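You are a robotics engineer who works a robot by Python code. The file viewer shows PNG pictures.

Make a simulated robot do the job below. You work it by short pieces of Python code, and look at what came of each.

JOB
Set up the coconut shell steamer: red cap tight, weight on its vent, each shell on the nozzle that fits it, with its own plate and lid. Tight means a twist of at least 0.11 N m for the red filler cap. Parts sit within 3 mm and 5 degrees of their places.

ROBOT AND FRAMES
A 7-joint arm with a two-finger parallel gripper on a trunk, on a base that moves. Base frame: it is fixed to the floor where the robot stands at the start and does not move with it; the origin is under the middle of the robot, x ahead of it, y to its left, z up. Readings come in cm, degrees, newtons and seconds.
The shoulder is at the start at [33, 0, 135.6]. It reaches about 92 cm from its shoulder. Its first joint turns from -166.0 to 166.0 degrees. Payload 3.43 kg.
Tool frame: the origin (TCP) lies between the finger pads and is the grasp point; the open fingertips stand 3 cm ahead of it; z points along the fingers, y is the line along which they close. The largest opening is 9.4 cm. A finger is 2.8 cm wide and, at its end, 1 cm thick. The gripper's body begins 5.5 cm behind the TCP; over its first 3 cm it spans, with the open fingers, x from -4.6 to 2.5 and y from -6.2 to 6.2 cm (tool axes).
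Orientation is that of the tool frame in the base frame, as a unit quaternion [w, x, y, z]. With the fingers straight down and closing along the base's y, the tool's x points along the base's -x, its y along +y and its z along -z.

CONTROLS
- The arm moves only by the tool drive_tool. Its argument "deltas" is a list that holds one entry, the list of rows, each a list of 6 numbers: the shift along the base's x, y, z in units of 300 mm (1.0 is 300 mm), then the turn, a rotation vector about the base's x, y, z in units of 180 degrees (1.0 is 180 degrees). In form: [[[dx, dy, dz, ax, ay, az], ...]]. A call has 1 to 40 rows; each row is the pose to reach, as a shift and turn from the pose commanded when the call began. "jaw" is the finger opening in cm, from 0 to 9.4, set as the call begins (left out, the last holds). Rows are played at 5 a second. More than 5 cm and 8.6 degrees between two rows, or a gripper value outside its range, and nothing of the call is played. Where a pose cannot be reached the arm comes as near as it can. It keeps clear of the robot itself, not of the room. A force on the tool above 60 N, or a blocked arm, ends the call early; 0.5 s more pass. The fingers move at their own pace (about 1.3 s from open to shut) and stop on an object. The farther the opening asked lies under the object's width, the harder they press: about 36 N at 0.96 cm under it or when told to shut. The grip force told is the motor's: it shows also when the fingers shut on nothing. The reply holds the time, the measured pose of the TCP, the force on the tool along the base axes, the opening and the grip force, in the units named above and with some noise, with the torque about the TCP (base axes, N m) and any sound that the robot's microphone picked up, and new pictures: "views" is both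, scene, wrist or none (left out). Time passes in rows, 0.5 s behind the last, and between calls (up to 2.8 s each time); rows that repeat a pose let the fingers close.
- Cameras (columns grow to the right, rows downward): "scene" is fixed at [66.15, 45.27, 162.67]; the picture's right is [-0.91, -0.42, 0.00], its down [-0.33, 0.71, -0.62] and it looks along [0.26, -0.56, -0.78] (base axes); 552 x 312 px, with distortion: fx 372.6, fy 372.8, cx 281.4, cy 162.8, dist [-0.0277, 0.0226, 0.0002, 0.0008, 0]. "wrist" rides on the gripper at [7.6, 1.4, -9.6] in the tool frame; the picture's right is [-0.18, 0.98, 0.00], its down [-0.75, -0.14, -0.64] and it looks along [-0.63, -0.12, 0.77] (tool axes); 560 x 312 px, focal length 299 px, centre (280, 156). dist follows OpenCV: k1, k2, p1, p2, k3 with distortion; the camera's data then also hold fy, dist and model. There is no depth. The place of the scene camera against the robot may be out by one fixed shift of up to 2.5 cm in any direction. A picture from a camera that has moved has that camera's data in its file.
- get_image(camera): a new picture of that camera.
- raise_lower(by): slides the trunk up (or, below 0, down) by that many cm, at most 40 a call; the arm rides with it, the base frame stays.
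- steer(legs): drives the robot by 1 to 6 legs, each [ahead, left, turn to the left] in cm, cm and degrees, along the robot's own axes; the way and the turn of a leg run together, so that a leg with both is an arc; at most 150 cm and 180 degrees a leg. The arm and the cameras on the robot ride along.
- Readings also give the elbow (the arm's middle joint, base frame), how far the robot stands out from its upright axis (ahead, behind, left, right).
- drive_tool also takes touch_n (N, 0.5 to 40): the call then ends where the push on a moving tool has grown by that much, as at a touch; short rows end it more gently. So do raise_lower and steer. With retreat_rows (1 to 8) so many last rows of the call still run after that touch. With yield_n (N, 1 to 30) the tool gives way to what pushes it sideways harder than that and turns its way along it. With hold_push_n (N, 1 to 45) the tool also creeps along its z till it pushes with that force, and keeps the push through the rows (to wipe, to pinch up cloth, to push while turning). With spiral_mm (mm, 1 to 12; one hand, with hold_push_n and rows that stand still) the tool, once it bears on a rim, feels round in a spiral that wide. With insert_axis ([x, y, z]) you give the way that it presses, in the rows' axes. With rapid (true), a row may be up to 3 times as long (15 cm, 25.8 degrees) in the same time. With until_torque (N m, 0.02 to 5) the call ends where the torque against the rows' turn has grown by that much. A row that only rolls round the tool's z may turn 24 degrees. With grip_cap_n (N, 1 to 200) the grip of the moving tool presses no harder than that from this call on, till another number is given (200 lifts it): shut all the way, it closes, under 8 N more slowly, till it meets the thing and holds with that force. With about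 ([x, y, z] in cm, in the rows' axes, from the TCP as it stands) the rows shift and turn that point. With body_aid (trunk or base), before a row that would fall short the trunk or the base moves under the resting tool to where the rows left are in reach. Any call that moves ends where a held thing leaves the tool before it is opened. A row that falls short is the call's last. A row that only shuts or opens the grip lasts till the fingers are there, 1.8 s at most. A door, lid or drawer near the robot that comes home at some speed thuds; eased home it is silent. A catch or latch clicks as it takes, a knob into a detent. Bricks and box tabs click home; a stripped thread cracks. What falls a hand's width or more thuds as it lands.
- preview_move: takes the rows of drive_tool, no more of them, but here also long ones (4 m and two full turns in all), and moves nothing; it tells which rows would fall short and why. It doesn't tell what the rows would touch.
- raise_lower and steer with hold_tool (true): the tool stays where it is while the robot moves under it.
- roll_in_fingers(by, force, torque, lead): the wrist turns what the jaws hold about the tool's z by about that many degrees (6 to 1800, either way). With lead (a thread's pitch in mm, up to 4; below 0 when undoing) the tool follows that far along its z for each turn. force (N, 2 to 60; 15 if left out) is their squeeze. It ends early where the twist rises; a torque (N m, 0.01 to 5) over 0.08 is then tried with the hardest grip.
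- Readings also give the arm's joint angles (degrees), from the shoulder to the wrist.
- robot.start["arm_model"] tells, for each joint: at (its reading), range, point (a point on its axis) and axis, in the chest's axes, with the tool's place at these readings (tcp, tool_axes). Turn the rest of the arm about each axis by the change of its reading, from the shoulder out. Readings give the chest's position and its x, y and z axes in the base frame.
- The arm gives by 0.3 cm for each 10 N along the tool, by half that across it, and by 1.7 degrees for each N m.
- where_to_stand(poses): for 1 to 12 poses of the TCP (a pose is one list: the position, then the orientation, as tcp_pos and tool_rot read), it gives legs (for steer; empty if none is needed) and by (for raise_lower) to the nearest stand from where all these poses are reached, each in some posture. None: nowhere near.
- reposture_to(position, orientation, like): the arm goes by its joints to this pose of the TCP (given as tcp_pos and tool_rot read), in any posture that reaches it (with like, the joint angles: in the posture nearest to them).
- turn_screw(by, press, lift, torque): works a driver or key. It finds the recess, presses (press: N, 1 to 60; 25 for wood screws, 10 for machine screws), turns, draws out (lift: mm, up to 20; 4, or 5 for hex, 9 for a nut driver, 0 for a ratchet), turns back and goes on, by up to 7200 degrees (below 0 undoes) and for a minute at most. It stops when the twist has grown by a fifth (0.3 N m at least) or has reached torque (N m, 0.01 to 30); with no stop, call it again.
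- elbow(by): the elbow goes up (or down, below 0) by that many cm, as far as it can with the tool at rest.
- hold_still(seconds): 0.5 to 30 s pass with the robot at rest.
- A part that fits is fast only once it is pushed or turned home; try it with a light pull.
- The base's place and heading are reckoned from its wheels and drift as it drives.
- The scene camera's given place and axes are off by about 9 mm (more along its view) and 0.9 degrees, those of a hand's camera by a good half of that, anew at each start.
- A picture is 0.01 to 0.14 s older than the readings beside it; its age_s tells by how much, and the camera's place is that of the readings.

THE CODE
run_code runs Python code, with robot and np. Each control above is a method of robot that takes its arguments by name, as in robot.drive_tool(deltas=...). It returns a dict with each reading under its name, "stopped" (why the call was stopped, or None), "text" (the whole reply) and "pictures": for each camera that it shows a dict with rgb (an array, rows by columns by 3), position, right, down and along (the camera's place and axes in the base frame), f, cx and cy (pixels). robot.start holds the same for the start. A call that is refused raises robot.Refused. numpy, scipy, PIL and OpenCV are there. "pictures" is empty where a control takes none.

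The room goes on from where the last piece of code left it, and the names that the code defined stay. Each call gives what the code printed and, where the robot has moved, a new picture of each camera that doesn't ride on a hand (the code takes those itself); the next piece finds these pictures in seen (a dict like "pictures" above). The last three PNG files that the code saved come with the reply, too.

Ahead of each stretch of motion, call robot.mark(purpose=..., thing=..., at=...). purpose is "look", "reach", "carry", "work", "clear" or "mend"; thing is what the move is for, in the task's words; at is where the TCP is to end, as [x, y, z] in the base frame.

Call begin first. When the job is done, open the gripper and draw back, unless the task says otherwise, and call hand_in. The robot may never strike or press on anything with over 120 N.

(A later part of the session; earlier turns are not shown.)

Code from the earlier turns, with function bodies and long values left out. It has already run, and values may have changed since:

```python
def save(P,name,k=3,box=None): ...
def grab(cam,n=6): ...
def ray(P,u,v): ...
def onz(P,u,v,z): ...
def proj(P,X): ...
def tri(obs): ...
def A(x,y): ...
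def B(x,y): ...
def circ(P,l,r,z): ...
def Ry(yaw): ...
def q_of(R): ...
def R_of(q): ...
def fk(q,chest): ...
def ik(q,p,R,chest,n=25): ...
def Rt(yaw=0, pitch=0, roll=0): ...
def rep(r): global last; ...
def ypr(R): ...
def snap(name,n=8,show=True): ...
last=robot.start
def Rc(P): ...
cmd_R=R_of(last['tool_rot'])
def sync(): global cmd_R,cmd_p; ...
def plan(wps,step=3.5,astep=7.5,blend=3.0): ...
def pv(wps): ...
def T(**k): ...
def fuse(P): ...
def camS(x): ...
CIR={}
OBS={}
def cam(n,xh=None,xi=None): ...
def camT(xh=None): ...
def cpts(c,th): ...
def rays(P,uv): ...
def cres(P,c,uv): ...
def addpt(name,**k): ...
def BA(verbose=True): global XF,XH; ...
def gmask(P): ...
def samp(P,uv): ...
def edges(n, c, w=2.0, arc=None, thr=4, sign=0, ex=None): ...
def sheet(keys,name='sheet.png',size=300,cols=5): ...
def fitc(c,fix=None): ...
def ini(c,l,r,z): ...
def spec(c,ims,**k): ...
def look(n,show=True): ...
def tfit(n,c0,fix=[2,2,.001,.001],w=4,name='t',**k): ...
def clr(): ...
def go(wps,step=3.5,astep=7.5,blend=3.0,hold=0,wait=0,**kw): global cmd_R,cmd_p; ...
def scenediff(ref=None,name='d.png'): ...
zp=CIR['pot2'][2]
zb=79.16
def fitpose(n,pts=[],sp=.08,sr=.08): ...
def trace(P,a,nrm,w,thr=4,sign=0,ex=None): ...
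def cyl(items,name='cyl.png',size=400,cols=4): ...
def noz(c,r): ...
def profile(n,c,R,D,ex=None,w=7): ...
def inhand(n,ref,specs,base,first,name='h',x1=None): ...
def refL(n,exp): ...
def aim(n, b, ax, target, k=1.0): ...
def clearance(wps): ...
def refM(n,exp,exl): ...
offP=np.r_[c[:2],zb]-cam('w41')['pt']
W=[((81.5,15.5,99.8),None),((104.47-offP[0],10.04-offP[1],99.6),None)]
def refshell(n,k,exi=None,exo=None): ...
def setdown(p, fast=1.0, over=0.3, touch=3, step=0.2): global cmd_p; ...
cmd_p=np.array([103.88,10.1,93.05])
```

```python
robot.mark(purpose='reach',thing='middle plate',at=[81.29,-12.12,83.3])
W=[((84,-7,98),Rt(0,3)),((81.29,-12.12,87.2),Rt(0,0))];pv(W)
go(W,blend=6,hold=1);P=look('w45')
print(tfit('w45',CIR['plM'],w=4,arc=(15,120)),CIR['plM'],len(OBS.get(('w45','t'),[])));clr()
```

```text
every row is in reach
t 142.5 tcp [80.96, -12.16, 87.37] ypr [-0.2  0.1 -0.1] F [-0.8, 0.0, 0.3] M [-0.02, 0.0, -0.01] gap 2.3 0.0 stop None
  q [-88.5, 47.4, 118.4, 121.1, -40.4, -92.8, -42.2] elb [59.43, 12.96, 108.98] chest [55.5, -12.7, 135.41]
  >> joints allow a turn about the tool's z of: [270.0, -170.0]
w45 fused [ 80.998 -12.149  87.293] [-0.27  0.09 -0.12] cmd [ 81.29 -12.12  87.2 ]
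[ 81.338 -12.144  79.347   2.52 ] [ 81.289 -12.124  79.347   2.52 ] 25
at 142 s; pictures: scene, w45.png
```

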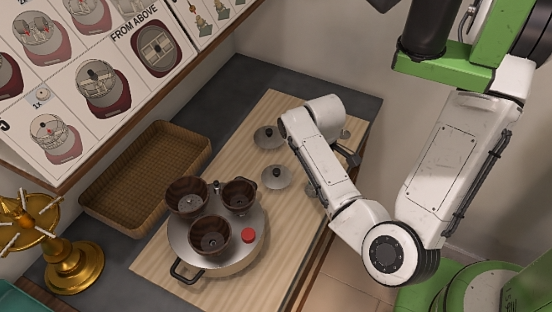

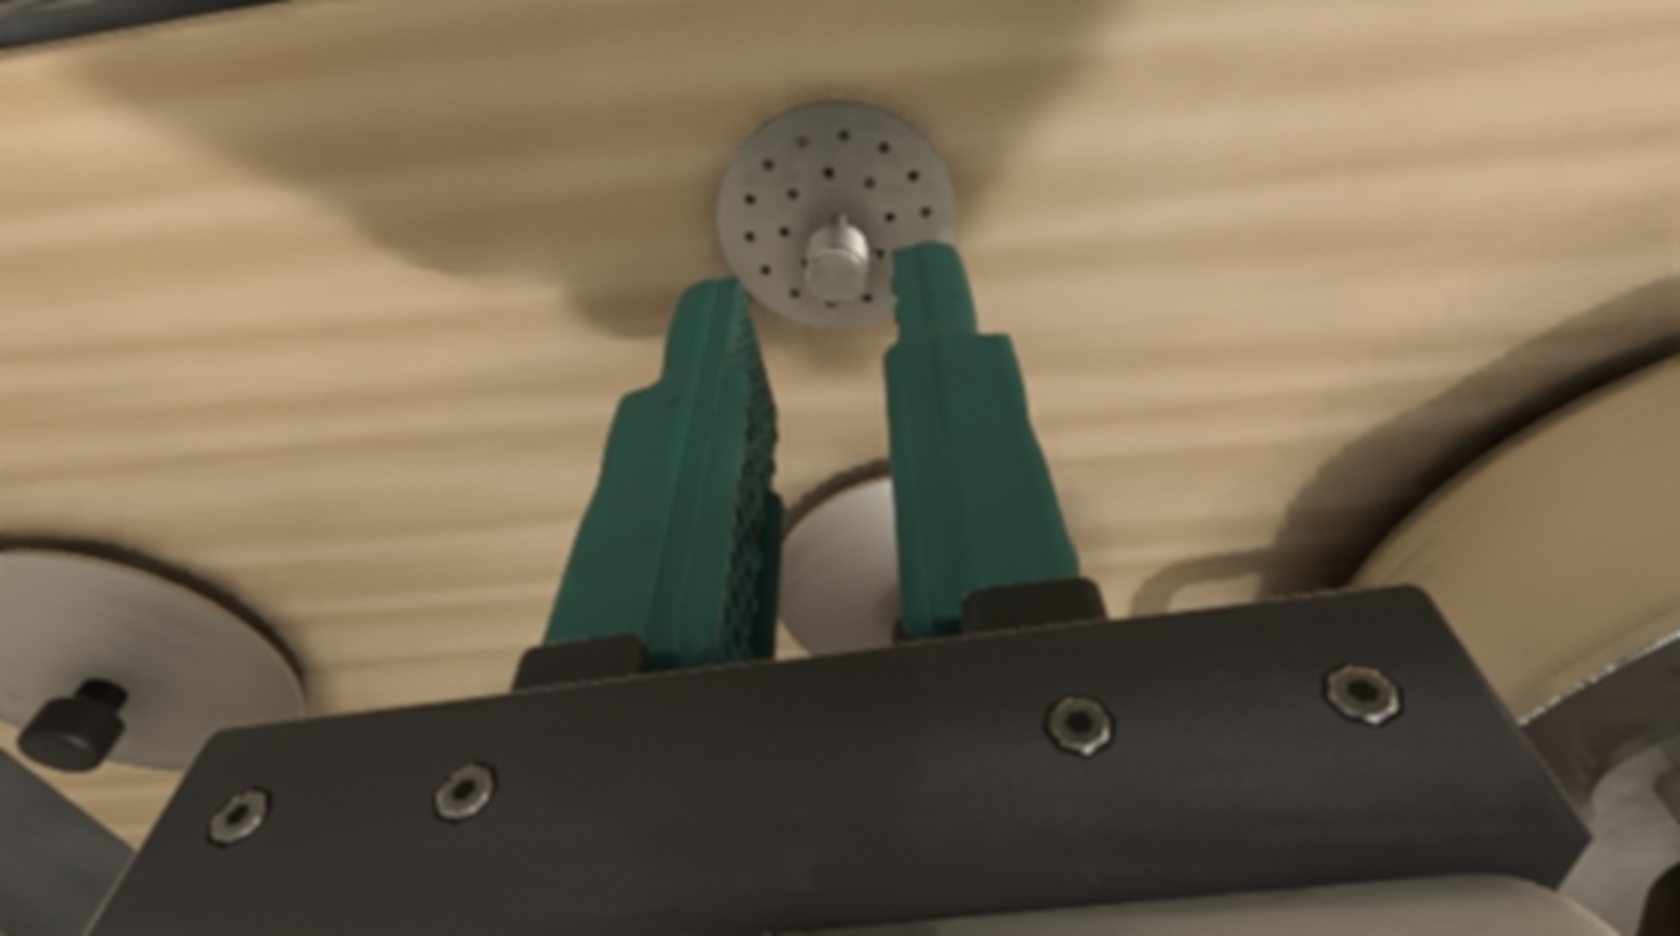

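```python
def pick(nh,ng,c,p,arc=(15,120),gaps=(.9,1.3)):
    global cmd_p
    edges(nh,c,w=3,arc=arc);fitpose(nh);cmd_p=cam(nh)['pt'].copy()
    go([(p,None)],step=2)
    go([(cmd_p,None)],jaw=0,hold=1);look(ng,False)
    cc=tfit(ng,CIR[c],w=4,arc=arc);off=np.r_[cc[:2],zb]-cam(ng)['pt'];print(cc,off,len(OBS.get((ng,'t'),[])));sheet([(ng,'t')],'a.png',size=500,cols=1);clr()
    assert gaps[0]<last['finger_gap']<gaps[1]
    return off
offP=pick('w45','w46','plM',(81.25,-12.12,83.25))
CIR['inM2']=np.array([94.85,16.2,zp+7.155,4.152]);CIR['shM2']=np.r_[CIR['inM2'][:3],4.563]
robot.mark(purpose='carry',thing='middle plate',at=[94.85,16.2,93.1])
go([((81.8,-11.3,90),None),((86,-3,99.4),None),((94.85-offP[0],16.2-offP[1],99.0),None)],blend=4,hold=1);P=look('w47')
```

```text
w45 pose corr [-0.04   0.013 -0.024  0.001  0.005  0.   ] pt [ 80.958 -12.136  87.269] {'plM': 0.11}
t 143.7 tcp [81.45, -12.3, 83.35] ypr [-0.2  0.1 -0.1] F [-0.1, -0.5, 0.6] M [-0.01, 0.01, 0.01] gap 2.3 0.1 stop None
  q [-88.3, 45.7, 121.2, 114.9, -37.8, -87.4, -40.5] elb [59.41, 12.25, 108.02] chest [55.5, -12.7, 135.4]
  >> joints allow a turn about the tool's z of: [260.0, -170.0]
t 145.0 tcp [81.49, -12.25, 83.13] ypr [ 0.1 -0.  -0.1] F [0.8, 0.6, -0.3] M [-0.05, -0.02, 0.03] gap 1.05 18.4 stop None
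  q [-88.4, 45.7, 121.3, 114.8, -37.8, -87.3, -40.7] elb [59.5, 12.26, 107.84] chest [55.5, -12.7, 135.41]
  >> mean force: [-0.01, -0.15, 0.2]
  >> joints allow a turn about the tool's z of: [260.0, -170.0]
w46 fused [ 81.464 -12.233  83.08 ] [ 0.11  0.05 -0.11] cmd [ 81.25 -12.12  83.25]
[ 81.421 -12.262  79.346   2.519] [-0.044 -0.029 -3.92 ] 19
t 148.0 tcp [95.12, 16.24, 98.97] ypr [ 0.1 -0.  -0.2] F [-0.2, -0.6, -0.1] M [0.02, 0.03, 0.03] gap 1.05 18.9 stop None
  q [-84.4, 66.9, 88.9, 87.3, -67.1, -90.0, -2.7] elb [62.39, 20.59, 121.03] chest [55.5, -12.7, 135.43]
  >> joints allow a turn about the tool's z of: [170.0, -190.0]
w47 fused [95.103 16.239 98.968] [ 0.12 -0.08 -0.26] cmd [94.894 16.229 99.   ]
at 148 s; pictures: scene, a.png, w47.png
```

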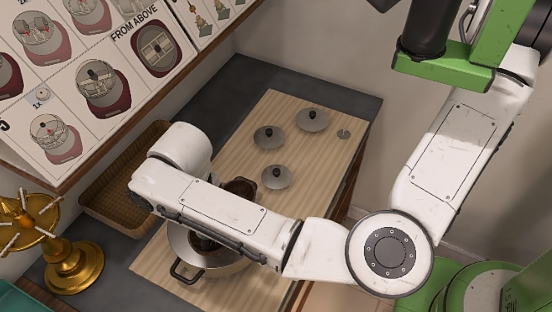

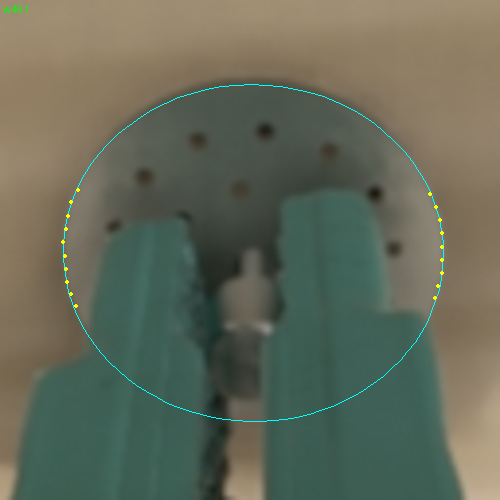

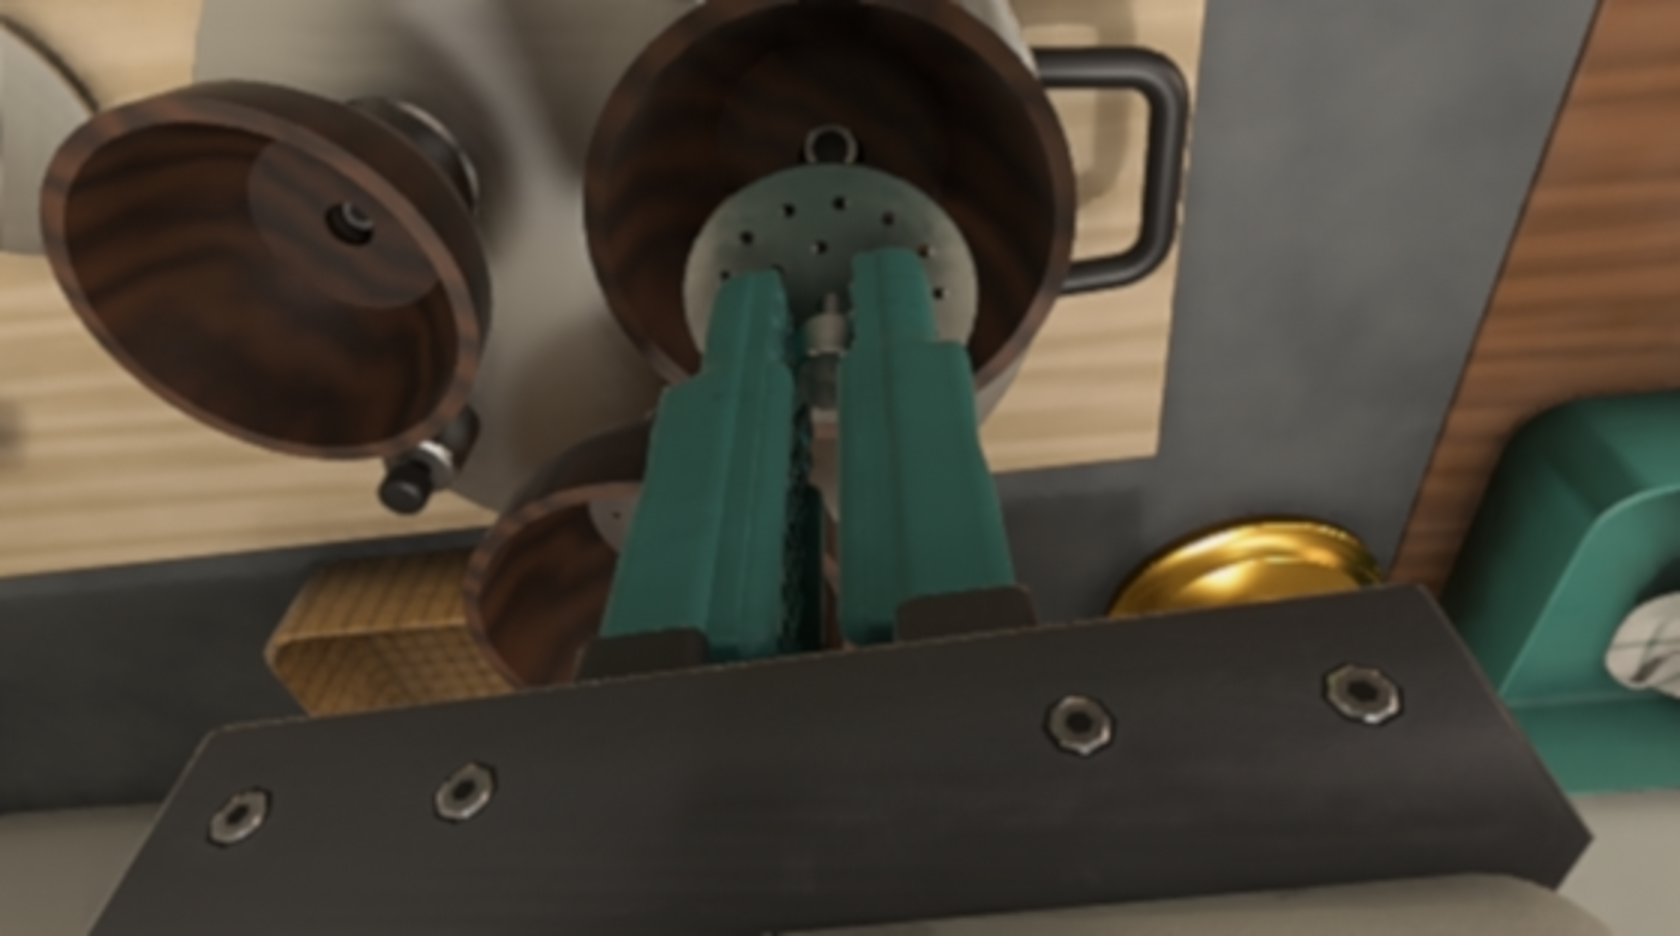

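```python
exP=lambda x,y:(x>665)&(x<995)&(y>150)
refshell('w47','M',exP,exP);P=cam('w47')
c=tfit('w47',np.r_[P['pt']+offP+[0,0,.15],2.52],w=3,sign=-1);print(c[:3]-P['pt'],offP);offP[:2]=c[:2]-P['pt'][:2]
print('S rim',tfit('w47',CIR['inS2'],w=2.5,sign=1,thr=1.5));clr()
cmd_p=P['pt'].copy();tgt=np.r_[CIR['inM2'][:2],zp+2.82]-offP;print(tgt)
setdown(tgt);P=look('w48')
refshell('w48','M')
```

```text
w47 pose corr [ 0.082 -0.037 -0.043 -0.003 -0.003  0.   ] pt [95.185 16.202 98.925] {'shM2': 0.06}
w47 pose corr [ 0.112 -0.041 -0.064  0.008  0.013  0.   ] pt [95.215 16.198 98.904] {'shM2': 0.15, 'inM2': 0.16}
w47 pose corr [ 0.11  -0.04  -0.064  0.013  0.012  0.   ] pt [95.213 16.199 98.904] {'shM2': 0.1, 'inM2': 0.15}
[-0.097 -0.033 -3.77 ] [-0.044 -0.029 -3.92 ]
S rim [94.369  4.667 92.7    3.691]
[94.947 16.233 92.885]
t 152.1 tcp [94.72, 16.18, 93.02] ypr [ 0.1 -0.  -0.1] F [-0.4, -0.8, 1.4] M [-0.01, 0.0, 0.0] gap 1.05 18.1 stop stopped in row 18: the force on the tool changed by as much as was asked; the commanded pose now lies on the row's line, as far along as the tool got
  q [-84.6, 62.7, 92.6, 83.2, -63.2, -84.5, -0.5] elb [62.08, 19.62, 118.29] chest [55.5, -12.7, 135.42]
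  >> joints allow a turn about the tool's z of: [170.0, -210.0]
  >> stopped in row 18: the force on the tool changed by as much as was asked; the commanded pose now lies on the row's line, as far along as the tool got
w48 fused [94.801 16.207 92.978] [ 0.14  0.01 -0.12] cmd [94.947 16.233 93.02 ]
w48 pose corr [ 0.02   0.027 -0.022 -0.013  0.004  0.   ] pt [94.822 16.234 92.956] {'shM2': 0.11}
w48 pose corr [ 0.046  0.022 -0.035 -0.007 -0.019  0.   ] pt [94.847 16.229 92.943] {'shM2': 0.09, 'inM2': 0.13}
w48 pose corr [ 0.046  0.022 -0.034 -0.001 -0.014  0.   ] pt [94.847 16.229 92.943] {'shM2': 0.1, 'inM2': 0.11}
at 152 s; pictures: scene, w48.png, sheet.png
```

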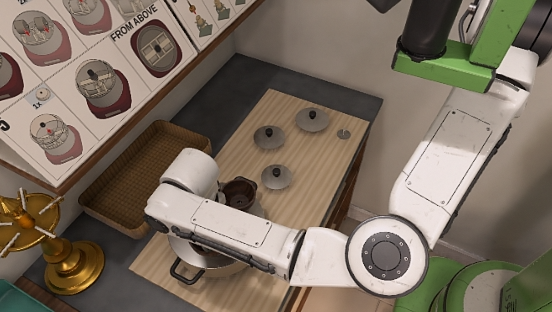

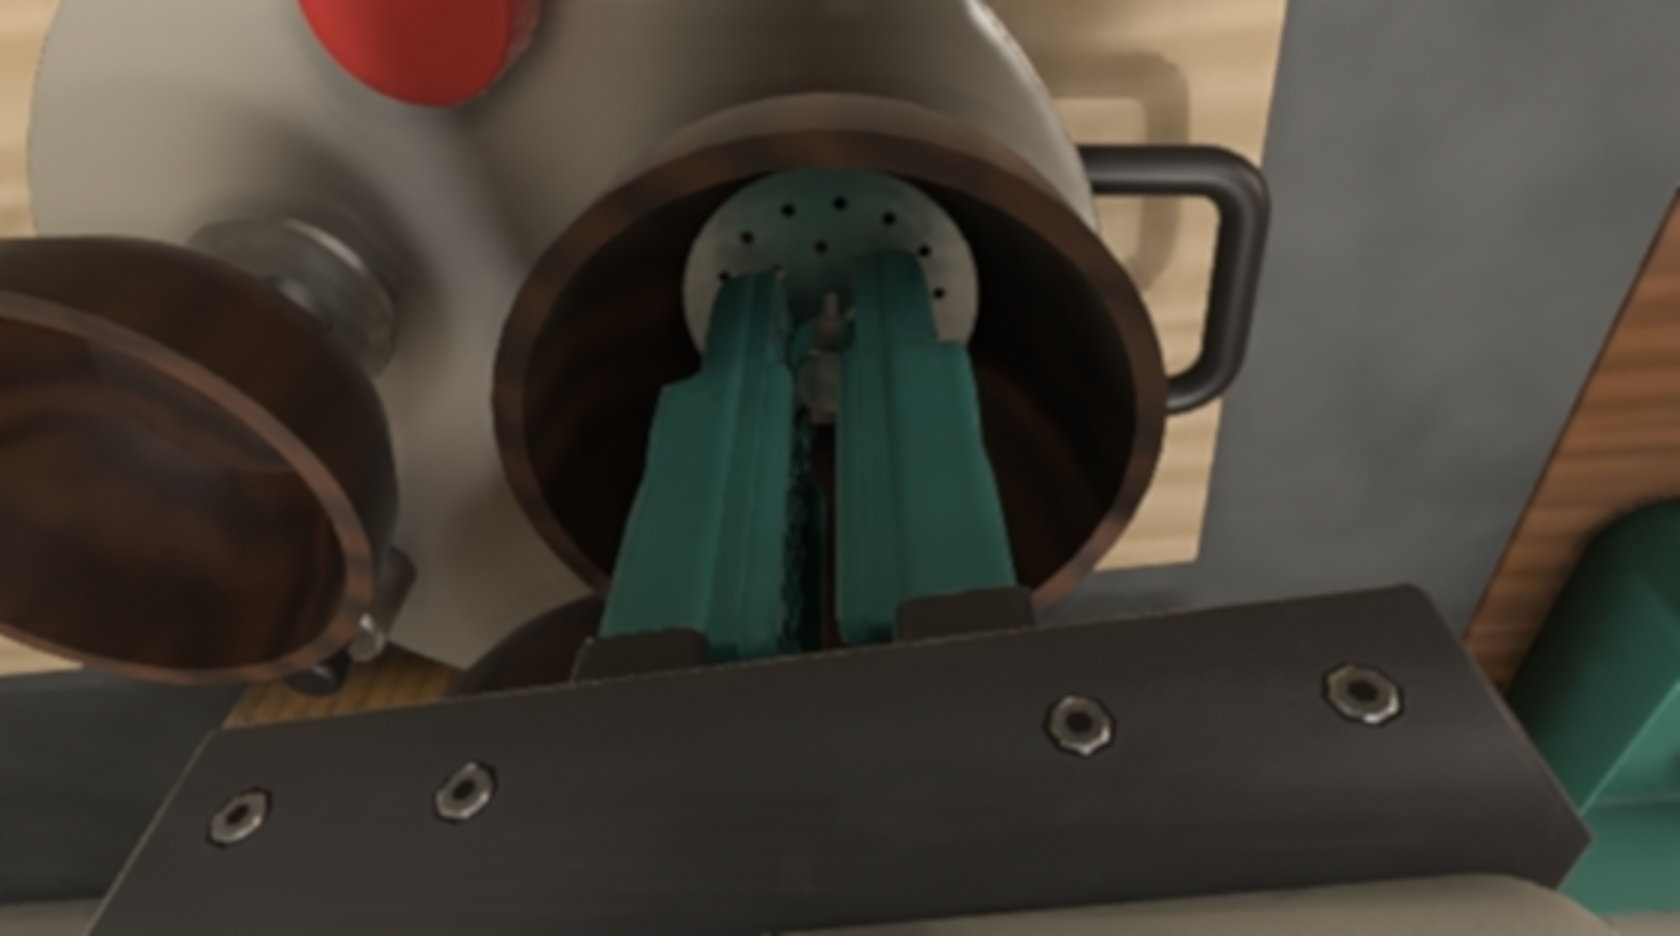

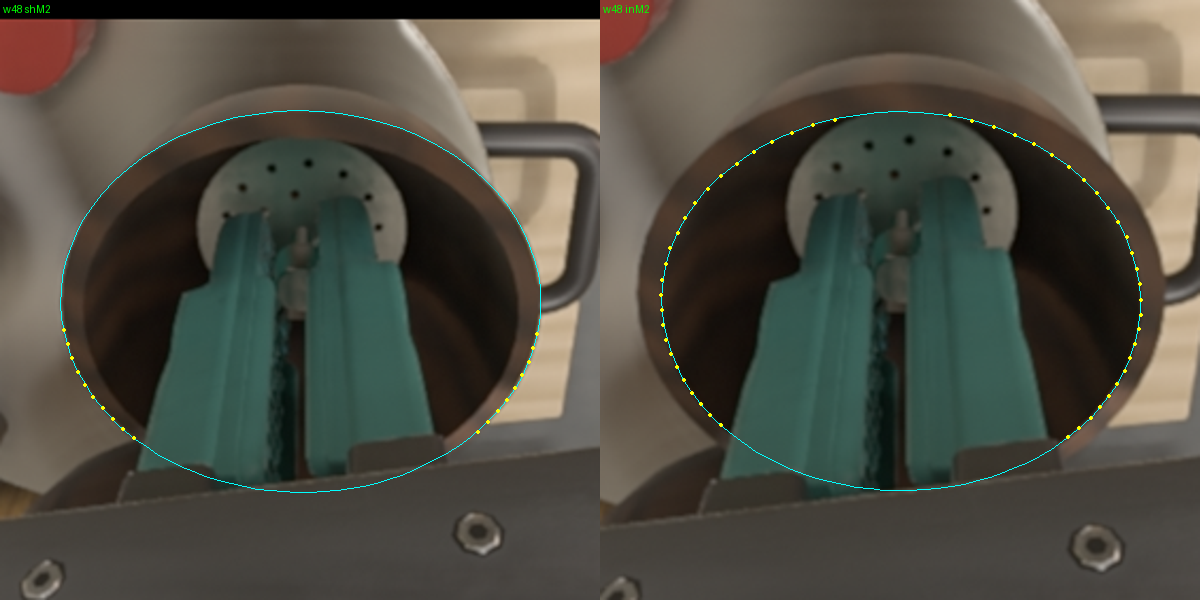

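```python
cmd_p=cam('w48')['pt'].copy()
robot.mark(purpose='reach',thing='small plate',at=[80.31,-35.06,83.25])
W=[((94.85,16.2,99.2),None),((87,-6,98.5),None),((80.6,-33.5,90.5),None),((80.31,-35.06,87.2),None)];pv(W)
go(W,jaw=2.3,wait=3,blend=1.8,hold=1);P=look('w49')
print(tfit('w49',CIR['plS'],w=4,arc=(20,120)),CIR['plS'],len(OBS.get(('w49','t'),[])));clr()
```

```text
every row is in reach
t 157.6 tcp [80.33, -35.18, 87.19] ypr [ 0.1 -0.  -0.1] F [0.3, 0.0, 0.3] M [-0.03, -0.04, -0.03] gap 2.28 0.0 stop None
  q [-37.4, 38.0, 101.9, 110.1, -37.6, -98.6, -74.3] elb [75.44, -2.39, 105.69] chest [55.42, -12.95, 135.42]
  >> joints allow a turn about the tool's z of: [290.0, -130.0]
w49 fused [ 80.286 -35.121  87.198] [ 0.08  0.02 -0.12] cmd [ 80.31 -35.06  87.2 ]
[ 80.33  -35.041  79.337   2.117] [ 80.311 -35.06   79.337   2.117] 33
at 158 s; pictures: scene, w49.png
```

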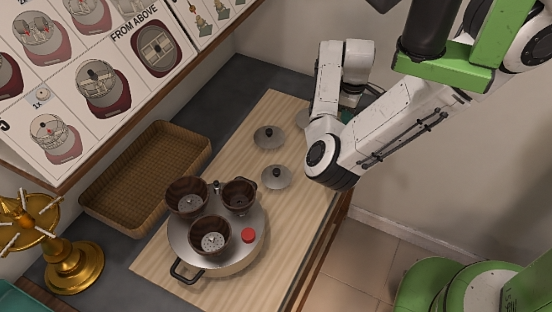

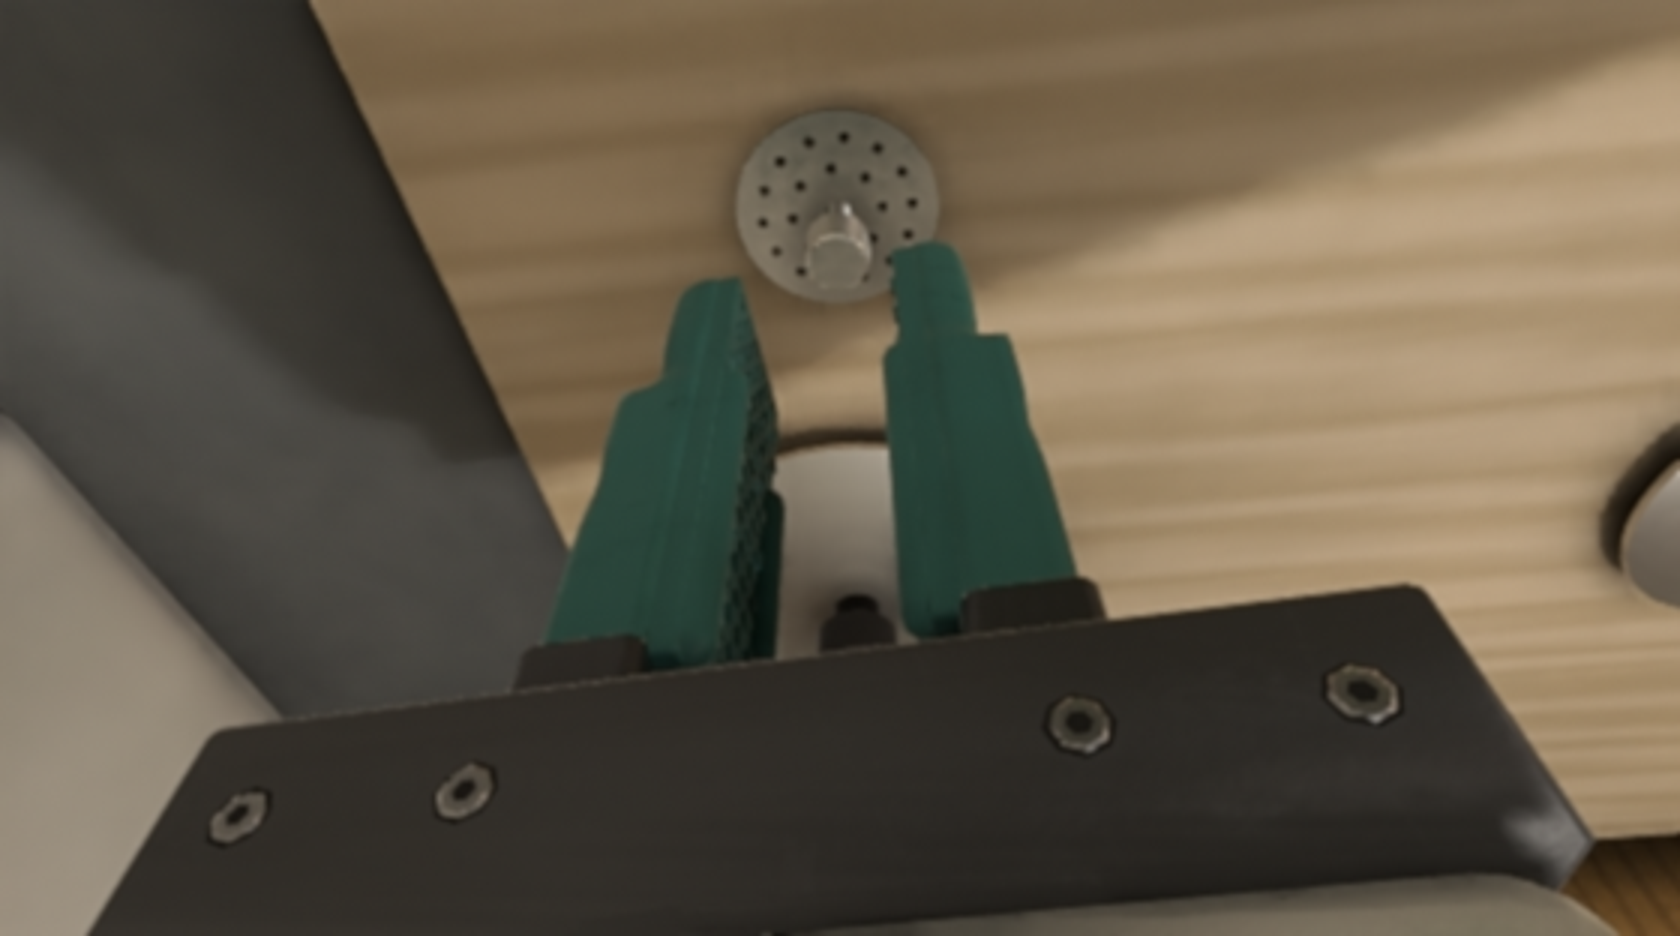

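```python
offP=pick('w49','w50','plS',(80.31,-35.06,83.25),arc=(20,150))
CIR['inS2']=np.array([94.35,4.70,92.70,3.7]);CIR['shS2']=np.r_[CIR['inS2'][:3],4.1]
robot.mark(purpose='carry',thing='small plate',at=[94.35,4.7,93.05])
go([((80.7,-34,89),None),((90.5,-7,98.8),None),((94.35-offP[0],4.7-offP[1],98.5),None)],blend=4,hold=1);P=look('w51')
exP=lambda x,y:(x>690)&(x<970)&(y>160)
refshell('w51','S',exP,exP);P=cam('w51')
c=tfit('w51',np.r_[P['pt']+offP+[0,0,.17],2.117],w=3,sign=-1);print(c[:3]-P['pt'],offP);offP[:2]=(offP[:2]+c[:2]-P['pt'][:2])/2
print('M rim',tfit('w51',CIR['inM2'],w=2.5,sign=1,thr=1.5));print('M plate',tfit('w51',[94.85,16.2,89.17,2.52],w=2.5,sign=-1,arc=(20,90)));clr()
```

```text
w49 pose corr [-0.045 -0.013  0.035 -0.003  0.     0.   ] pt [ 80.241 -35.133  87.233] {'plS': 0.12}
t 158.8 tcp [80.21, -35.2, 83.26] ypr [ 0.1 -0.  -0.1] F [-0.1, 0.7, -0.5] M [0.01, 0.02, 0.0] gap 2.28 0.1 stop None
  q [-38.3, 37.1, 105.5, 104.7, -35.6, -92.6, -72.9] elb [74.5, -2.2, 105.41] chest [55.44, -12.87, 135.54]
  >> joints allow a turn about the tool's z of: [290.0, -130.0]
t 160.0 tcp [80.25, -35.2, 83.31] ypr [ 0.1 -0.  -0.1] F [-0.7, -0.6, 1.8] M [0.0, 0.03, 0.02] gap 1.06 18.5 stop None
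  q [-38.2, 37.1, 105.3, 104.7, -35.7, -92.7, -72.9] elb [74.53, -2.2, 105.36] chest [55.43, -12.87, 135.54]
  >> mean force: [-0.02, -0.13, 0.12]
  >> joints allow a turn about the tool's z of: [290.0, -130.0]
w50 fused [ 80.282 -35.16   83.34 ] [ 0.15 -0.04 -0.16] cmd [ 80.31 -35.06  83.25]
[ 80.274 -35.194  79.337   2.117] [-0.008 -0.034 -4.18 ] 27
t 163.5 tcp [94.4, 4.72, 98.52] ypr [ 0.1 -0.  -0.2] F [0.8, -0.5, -0.6] M [0.03, -0.01, 0.02] gap 1.06 18.5 stop None
  q [-79.9, 67.1, 95.0, 101.0, -66.8, -89.6, -22.3] elb [65.09, 20.18, 120.57] chest [55.44, -12.86, 135.55]
  >> joints allow a turn about the tool's z of: [180.0, -160.0]
w51 fused [94.401  4.839 98.5  ] [ 0.15 -0.06 -0.23] cmd [94.358  4.734 98.5  ]
w51 pose corr [-0.089  0.013  0.015 -0.008  0.004 -0.   ] pt [94.312  4.852 98.514] {'shS2': 0.2}
w51 pose corr [-0.086  0.017  0.027 -0.019  0.    -0.   ] pt [94.315  4.856 98.526] {'shS2': 0.16, 'inS2': 0.12}
w51 pose corr [-0.085  0.017  0.023 -0.012  0.002 -0.   ] pt [94.316  4.856 98.522] {'shS2': 0.19, 'inS2': 0.09}
[ 0.019 -0.029 -4.01 ] [-0.008 -0.034 -4.18 ]
M rim [94.852 16.159 93.3    4.151]
M plate [94.751 16.281 89.17   2.52 ]
at 164 s; pictures: scene, a.png, w51.png, sheet.png
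```

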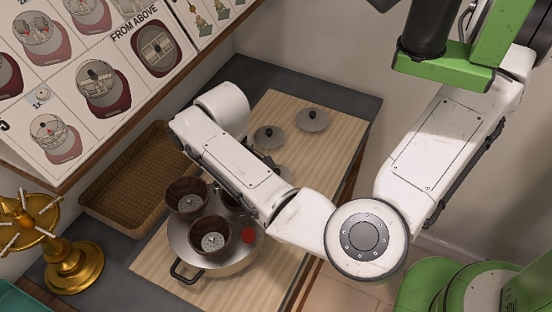

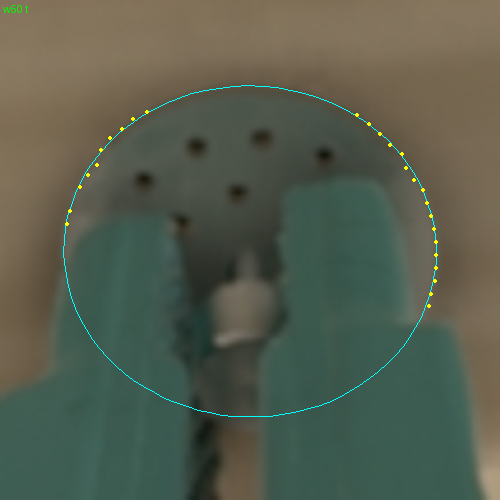

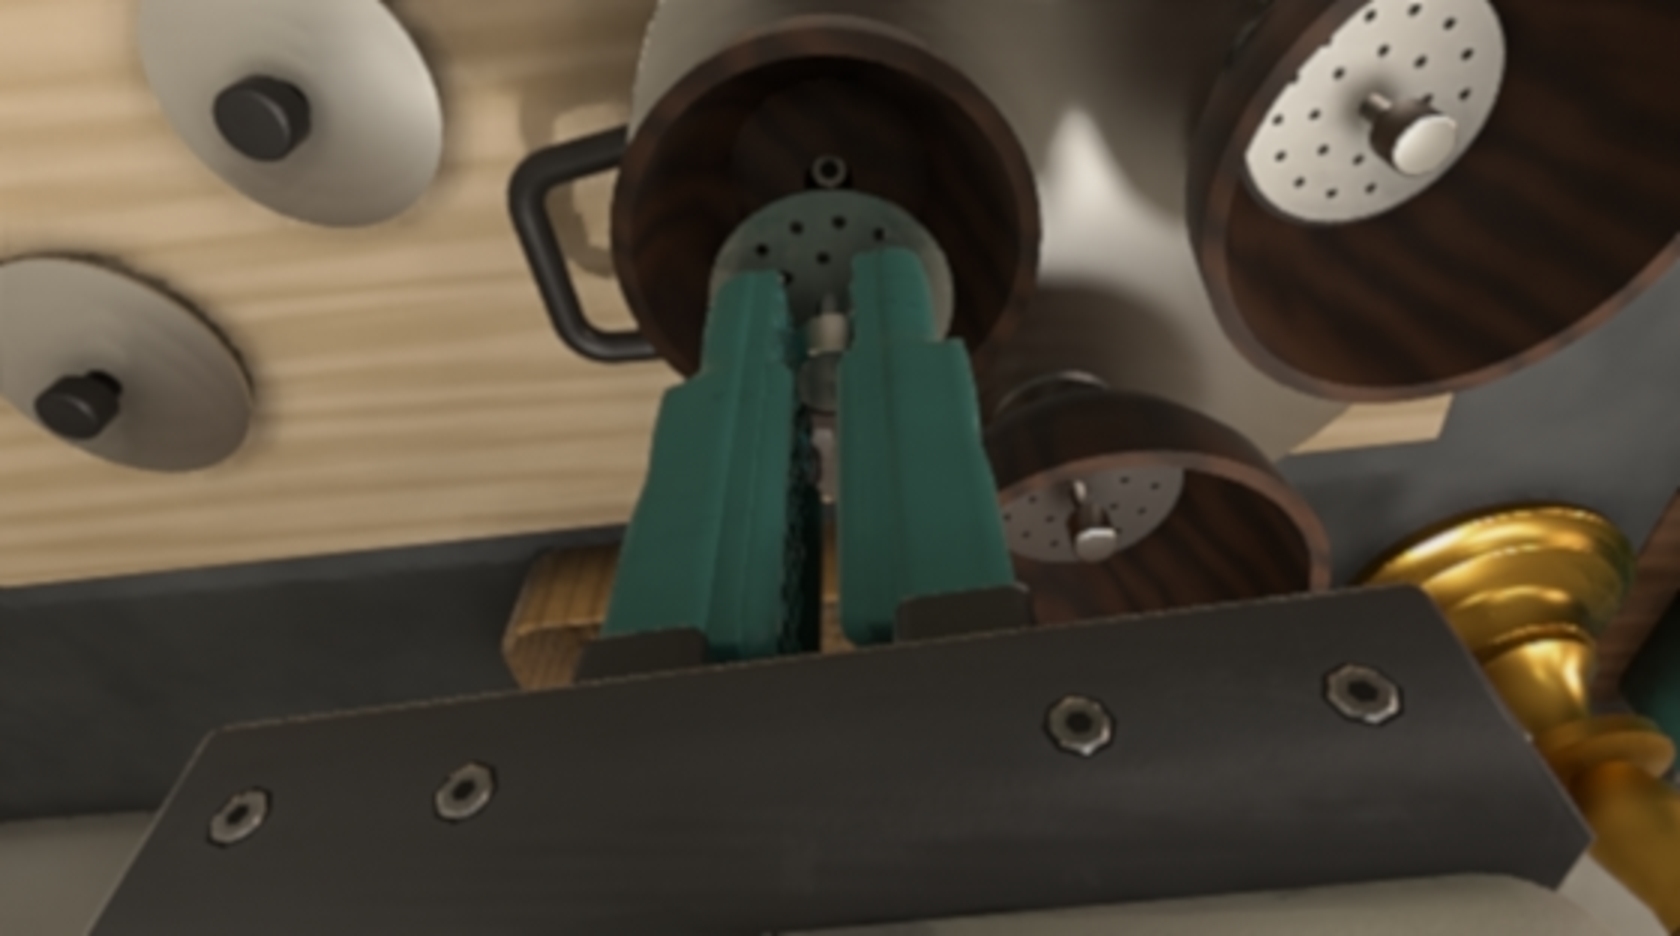

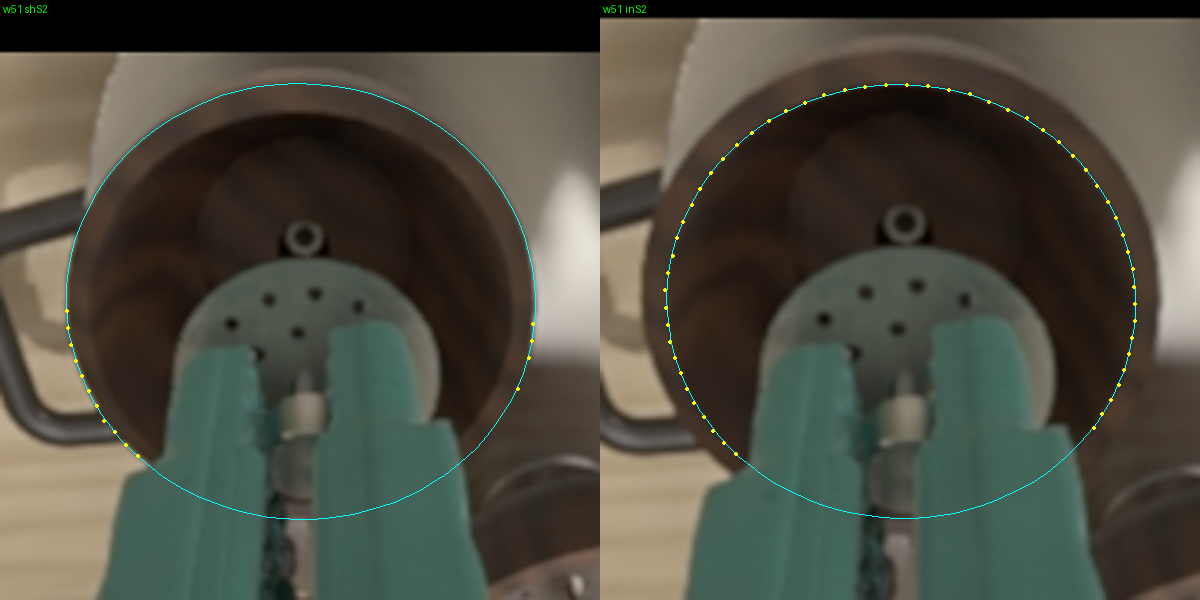

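```python
cmd_p=P['pt'].copy();tgt=np.r_[CIR['inS2'][:2],zp+2.8]-offP;print(tgt)
setdown(tgt);P=look('w52')
refshell('w52','S')
```

```text
[94.345  4.731 93.125]
t 167.3 tcp [94.34, 4.55, 93.07] ypr [ 0.1 -0.  -0.1] F [-0.7, 0.6, 0.8] M [0.02, 0.06, 0.02] gap 1.06 18.4 stop stopped in row 16: the force on the tool changed by as much as was asked; the commanded pose now lies on the row's line, as far along as the tool got
  q [-79.6, 63.4, 99.1, 96.5, -62.6, -84.8, -20.4] elb [64.91, 18.94, 118.42] chest [55.43, -12.86, 135.5]
  >> joints allow a turn about the tool's z of: [200.0, -180.0]
  >> stopped in row 16: the force on the tool changed by as much as was asked; the commanded pose now lies on the row's line, as far along as the tool got
w52 fused [94.399  4.621 93.097] [ 0.1  -0.02 -0.18] cmd [94.345  4.731 93.07 ]
w52 pose corr [ 0.083  0.034 -0.076 -0.001  0.001 -0.   ] pt [94.482  4.654 93.02 ] {'shS2': 0.13}
w52 pose corr [ 0.093  0.042 -0.077 -0.038 -0.006 -0.   ] pt [94.492  4.663 93.019] {'shS2': 0.15, 'inS2': 0.11}
w52 pose corr [ 0.093  0.043 -0.076 -0.044  0.    -0.   ] pt [94.492  4.664 93.02 ] {'shS2': 0.13, 'inS2': 0.08}
at 167 s; pictures: scene, w52.png, sheet.png
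```

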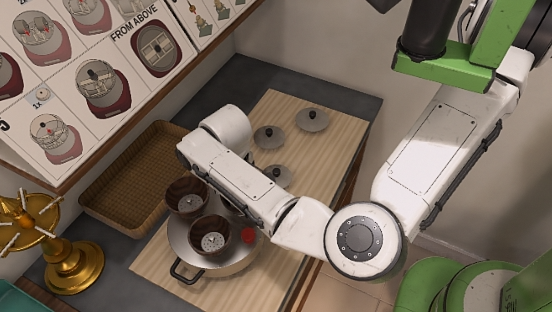

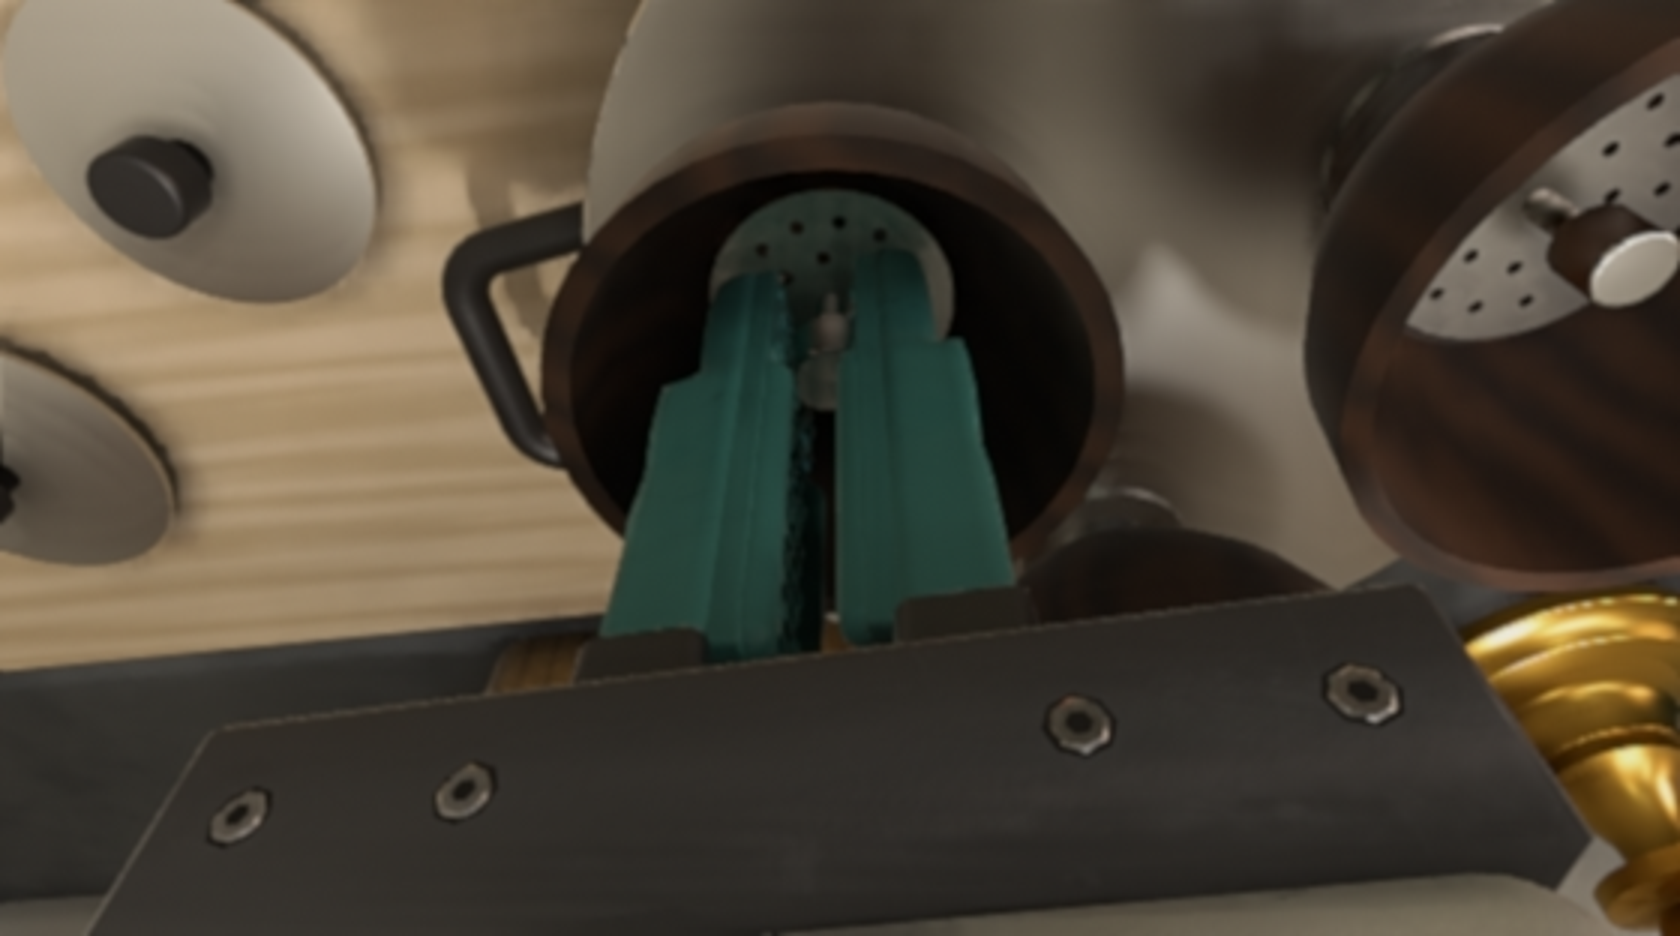

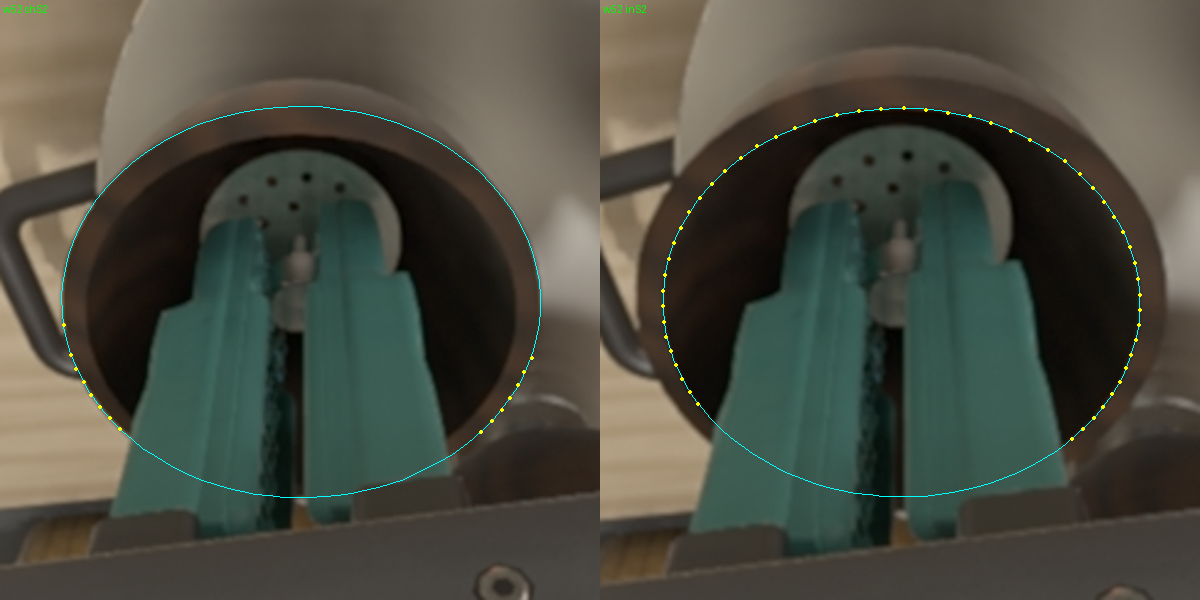

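```python
cmd_p=cam('w52')['pt'].copy()
robot.mark(purpose='clear',thing='small plate',at=[94.3,4.6,98.3])
go([((94.4,4.66,98.3),None)],jaw=2.3,wait=3,step=2.5);P=look('w53')
refshell('w53','S');c=tfit('w53',[94.35,4.7,89.07,2.117],w=3,sign=-1,arc=(25,180));print('S plate',c);clr()
if np.linalg.norm(c[:2]-CIR['inS2'][:2])<.2:
    cmd_p=(cmd_p+cam('w53')['pt'])/2
    robot.mark(purpose='reach',thing='large lid',at=[90.62,-36.49,84.2])
    W=[((93.5,-5,98.3),Rt(0,3)),((90.7,-35,91),Rt(0,15)),((90.62,-36.485,88.2),Rt(0,15))];pv(W)
    go(W,jaw=3.6,hold=1);P=look('w54')
    print(tfit('w54',CIR['lidL'],w=4,arc=(0,110)),CIR['lidL'],len(OBS.get(('w54','t'),[])));clr()
```

```text
t 169.5 tcp [94.35, 4.54, 98.45] ypr [ 0.1 -0.  -0.1] F [-0.6, -0.2, -0.9] M [0.01, -0.01, 0.01] gap 2.27 0.0 stop None
  q [-79.9, 66.8, 95.0, 101.2, -66.4, -89.9, -22.5] elb [64.83, 19.7, 120.42] chest [55.43, -12.86, 135.5]
  >> joints allow a turn about the tool's z of: [180.0, -160.0]
w53 fused [94.3    4.651 98.372] [ 0.15 -0.07 -0.09] cmd [94.4   4.66 98.3 ]
w53 pose corr [-0.006  0.084 -0.065 -0.007  0.002  0.   ] pt [94.294  4.735 98.307] {'shS2': 0.25}
w53 pose corr [ 0.048  0.08  -0.073 -0.003  0.006  0.   ] pt [94.348  4.731 98.299] {'shS2': 0.2, 'inS2': 0.11}
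w53 pose corr [ 0.044  0.082 -0.058 -0.011  0.003  0.   ] pt [94.344  4.733 98.315] {'shS2': 0.23, 'inS2': 0.15}
S plate [94.442  4.623 89.07   2.151]
every row is in reach
t 172.6 tcp [90.61, -36.77, 88.44] ypr [-0.  14.9  0. ] F [0.9, 0.1, -0.3] M [-0.01, -0.05, 0.01] gap 3.57 0.1 stop None
  q [-28.7, 43.9, 94.2, 103.7, -29.7, -92.7, -72.7] elb [79.69, -3.86, 108.74] chest [55.44, -12.87, 135.57]
  >> joints allow a turn about the tool's z of: [290.0, -140.0]
w54 fused [ 90.624 -36.661  88.418] [-0.02 14.94  0.03] cmd [ 90.62  -36.485  88.2  ]
[ 91.249 -36.563  80.148   5.3  ] [ 91.201 -36.485  80.148   5.301] 40
at 173 s; pictures: scene, w53.png, sheet.png, w54.png
```

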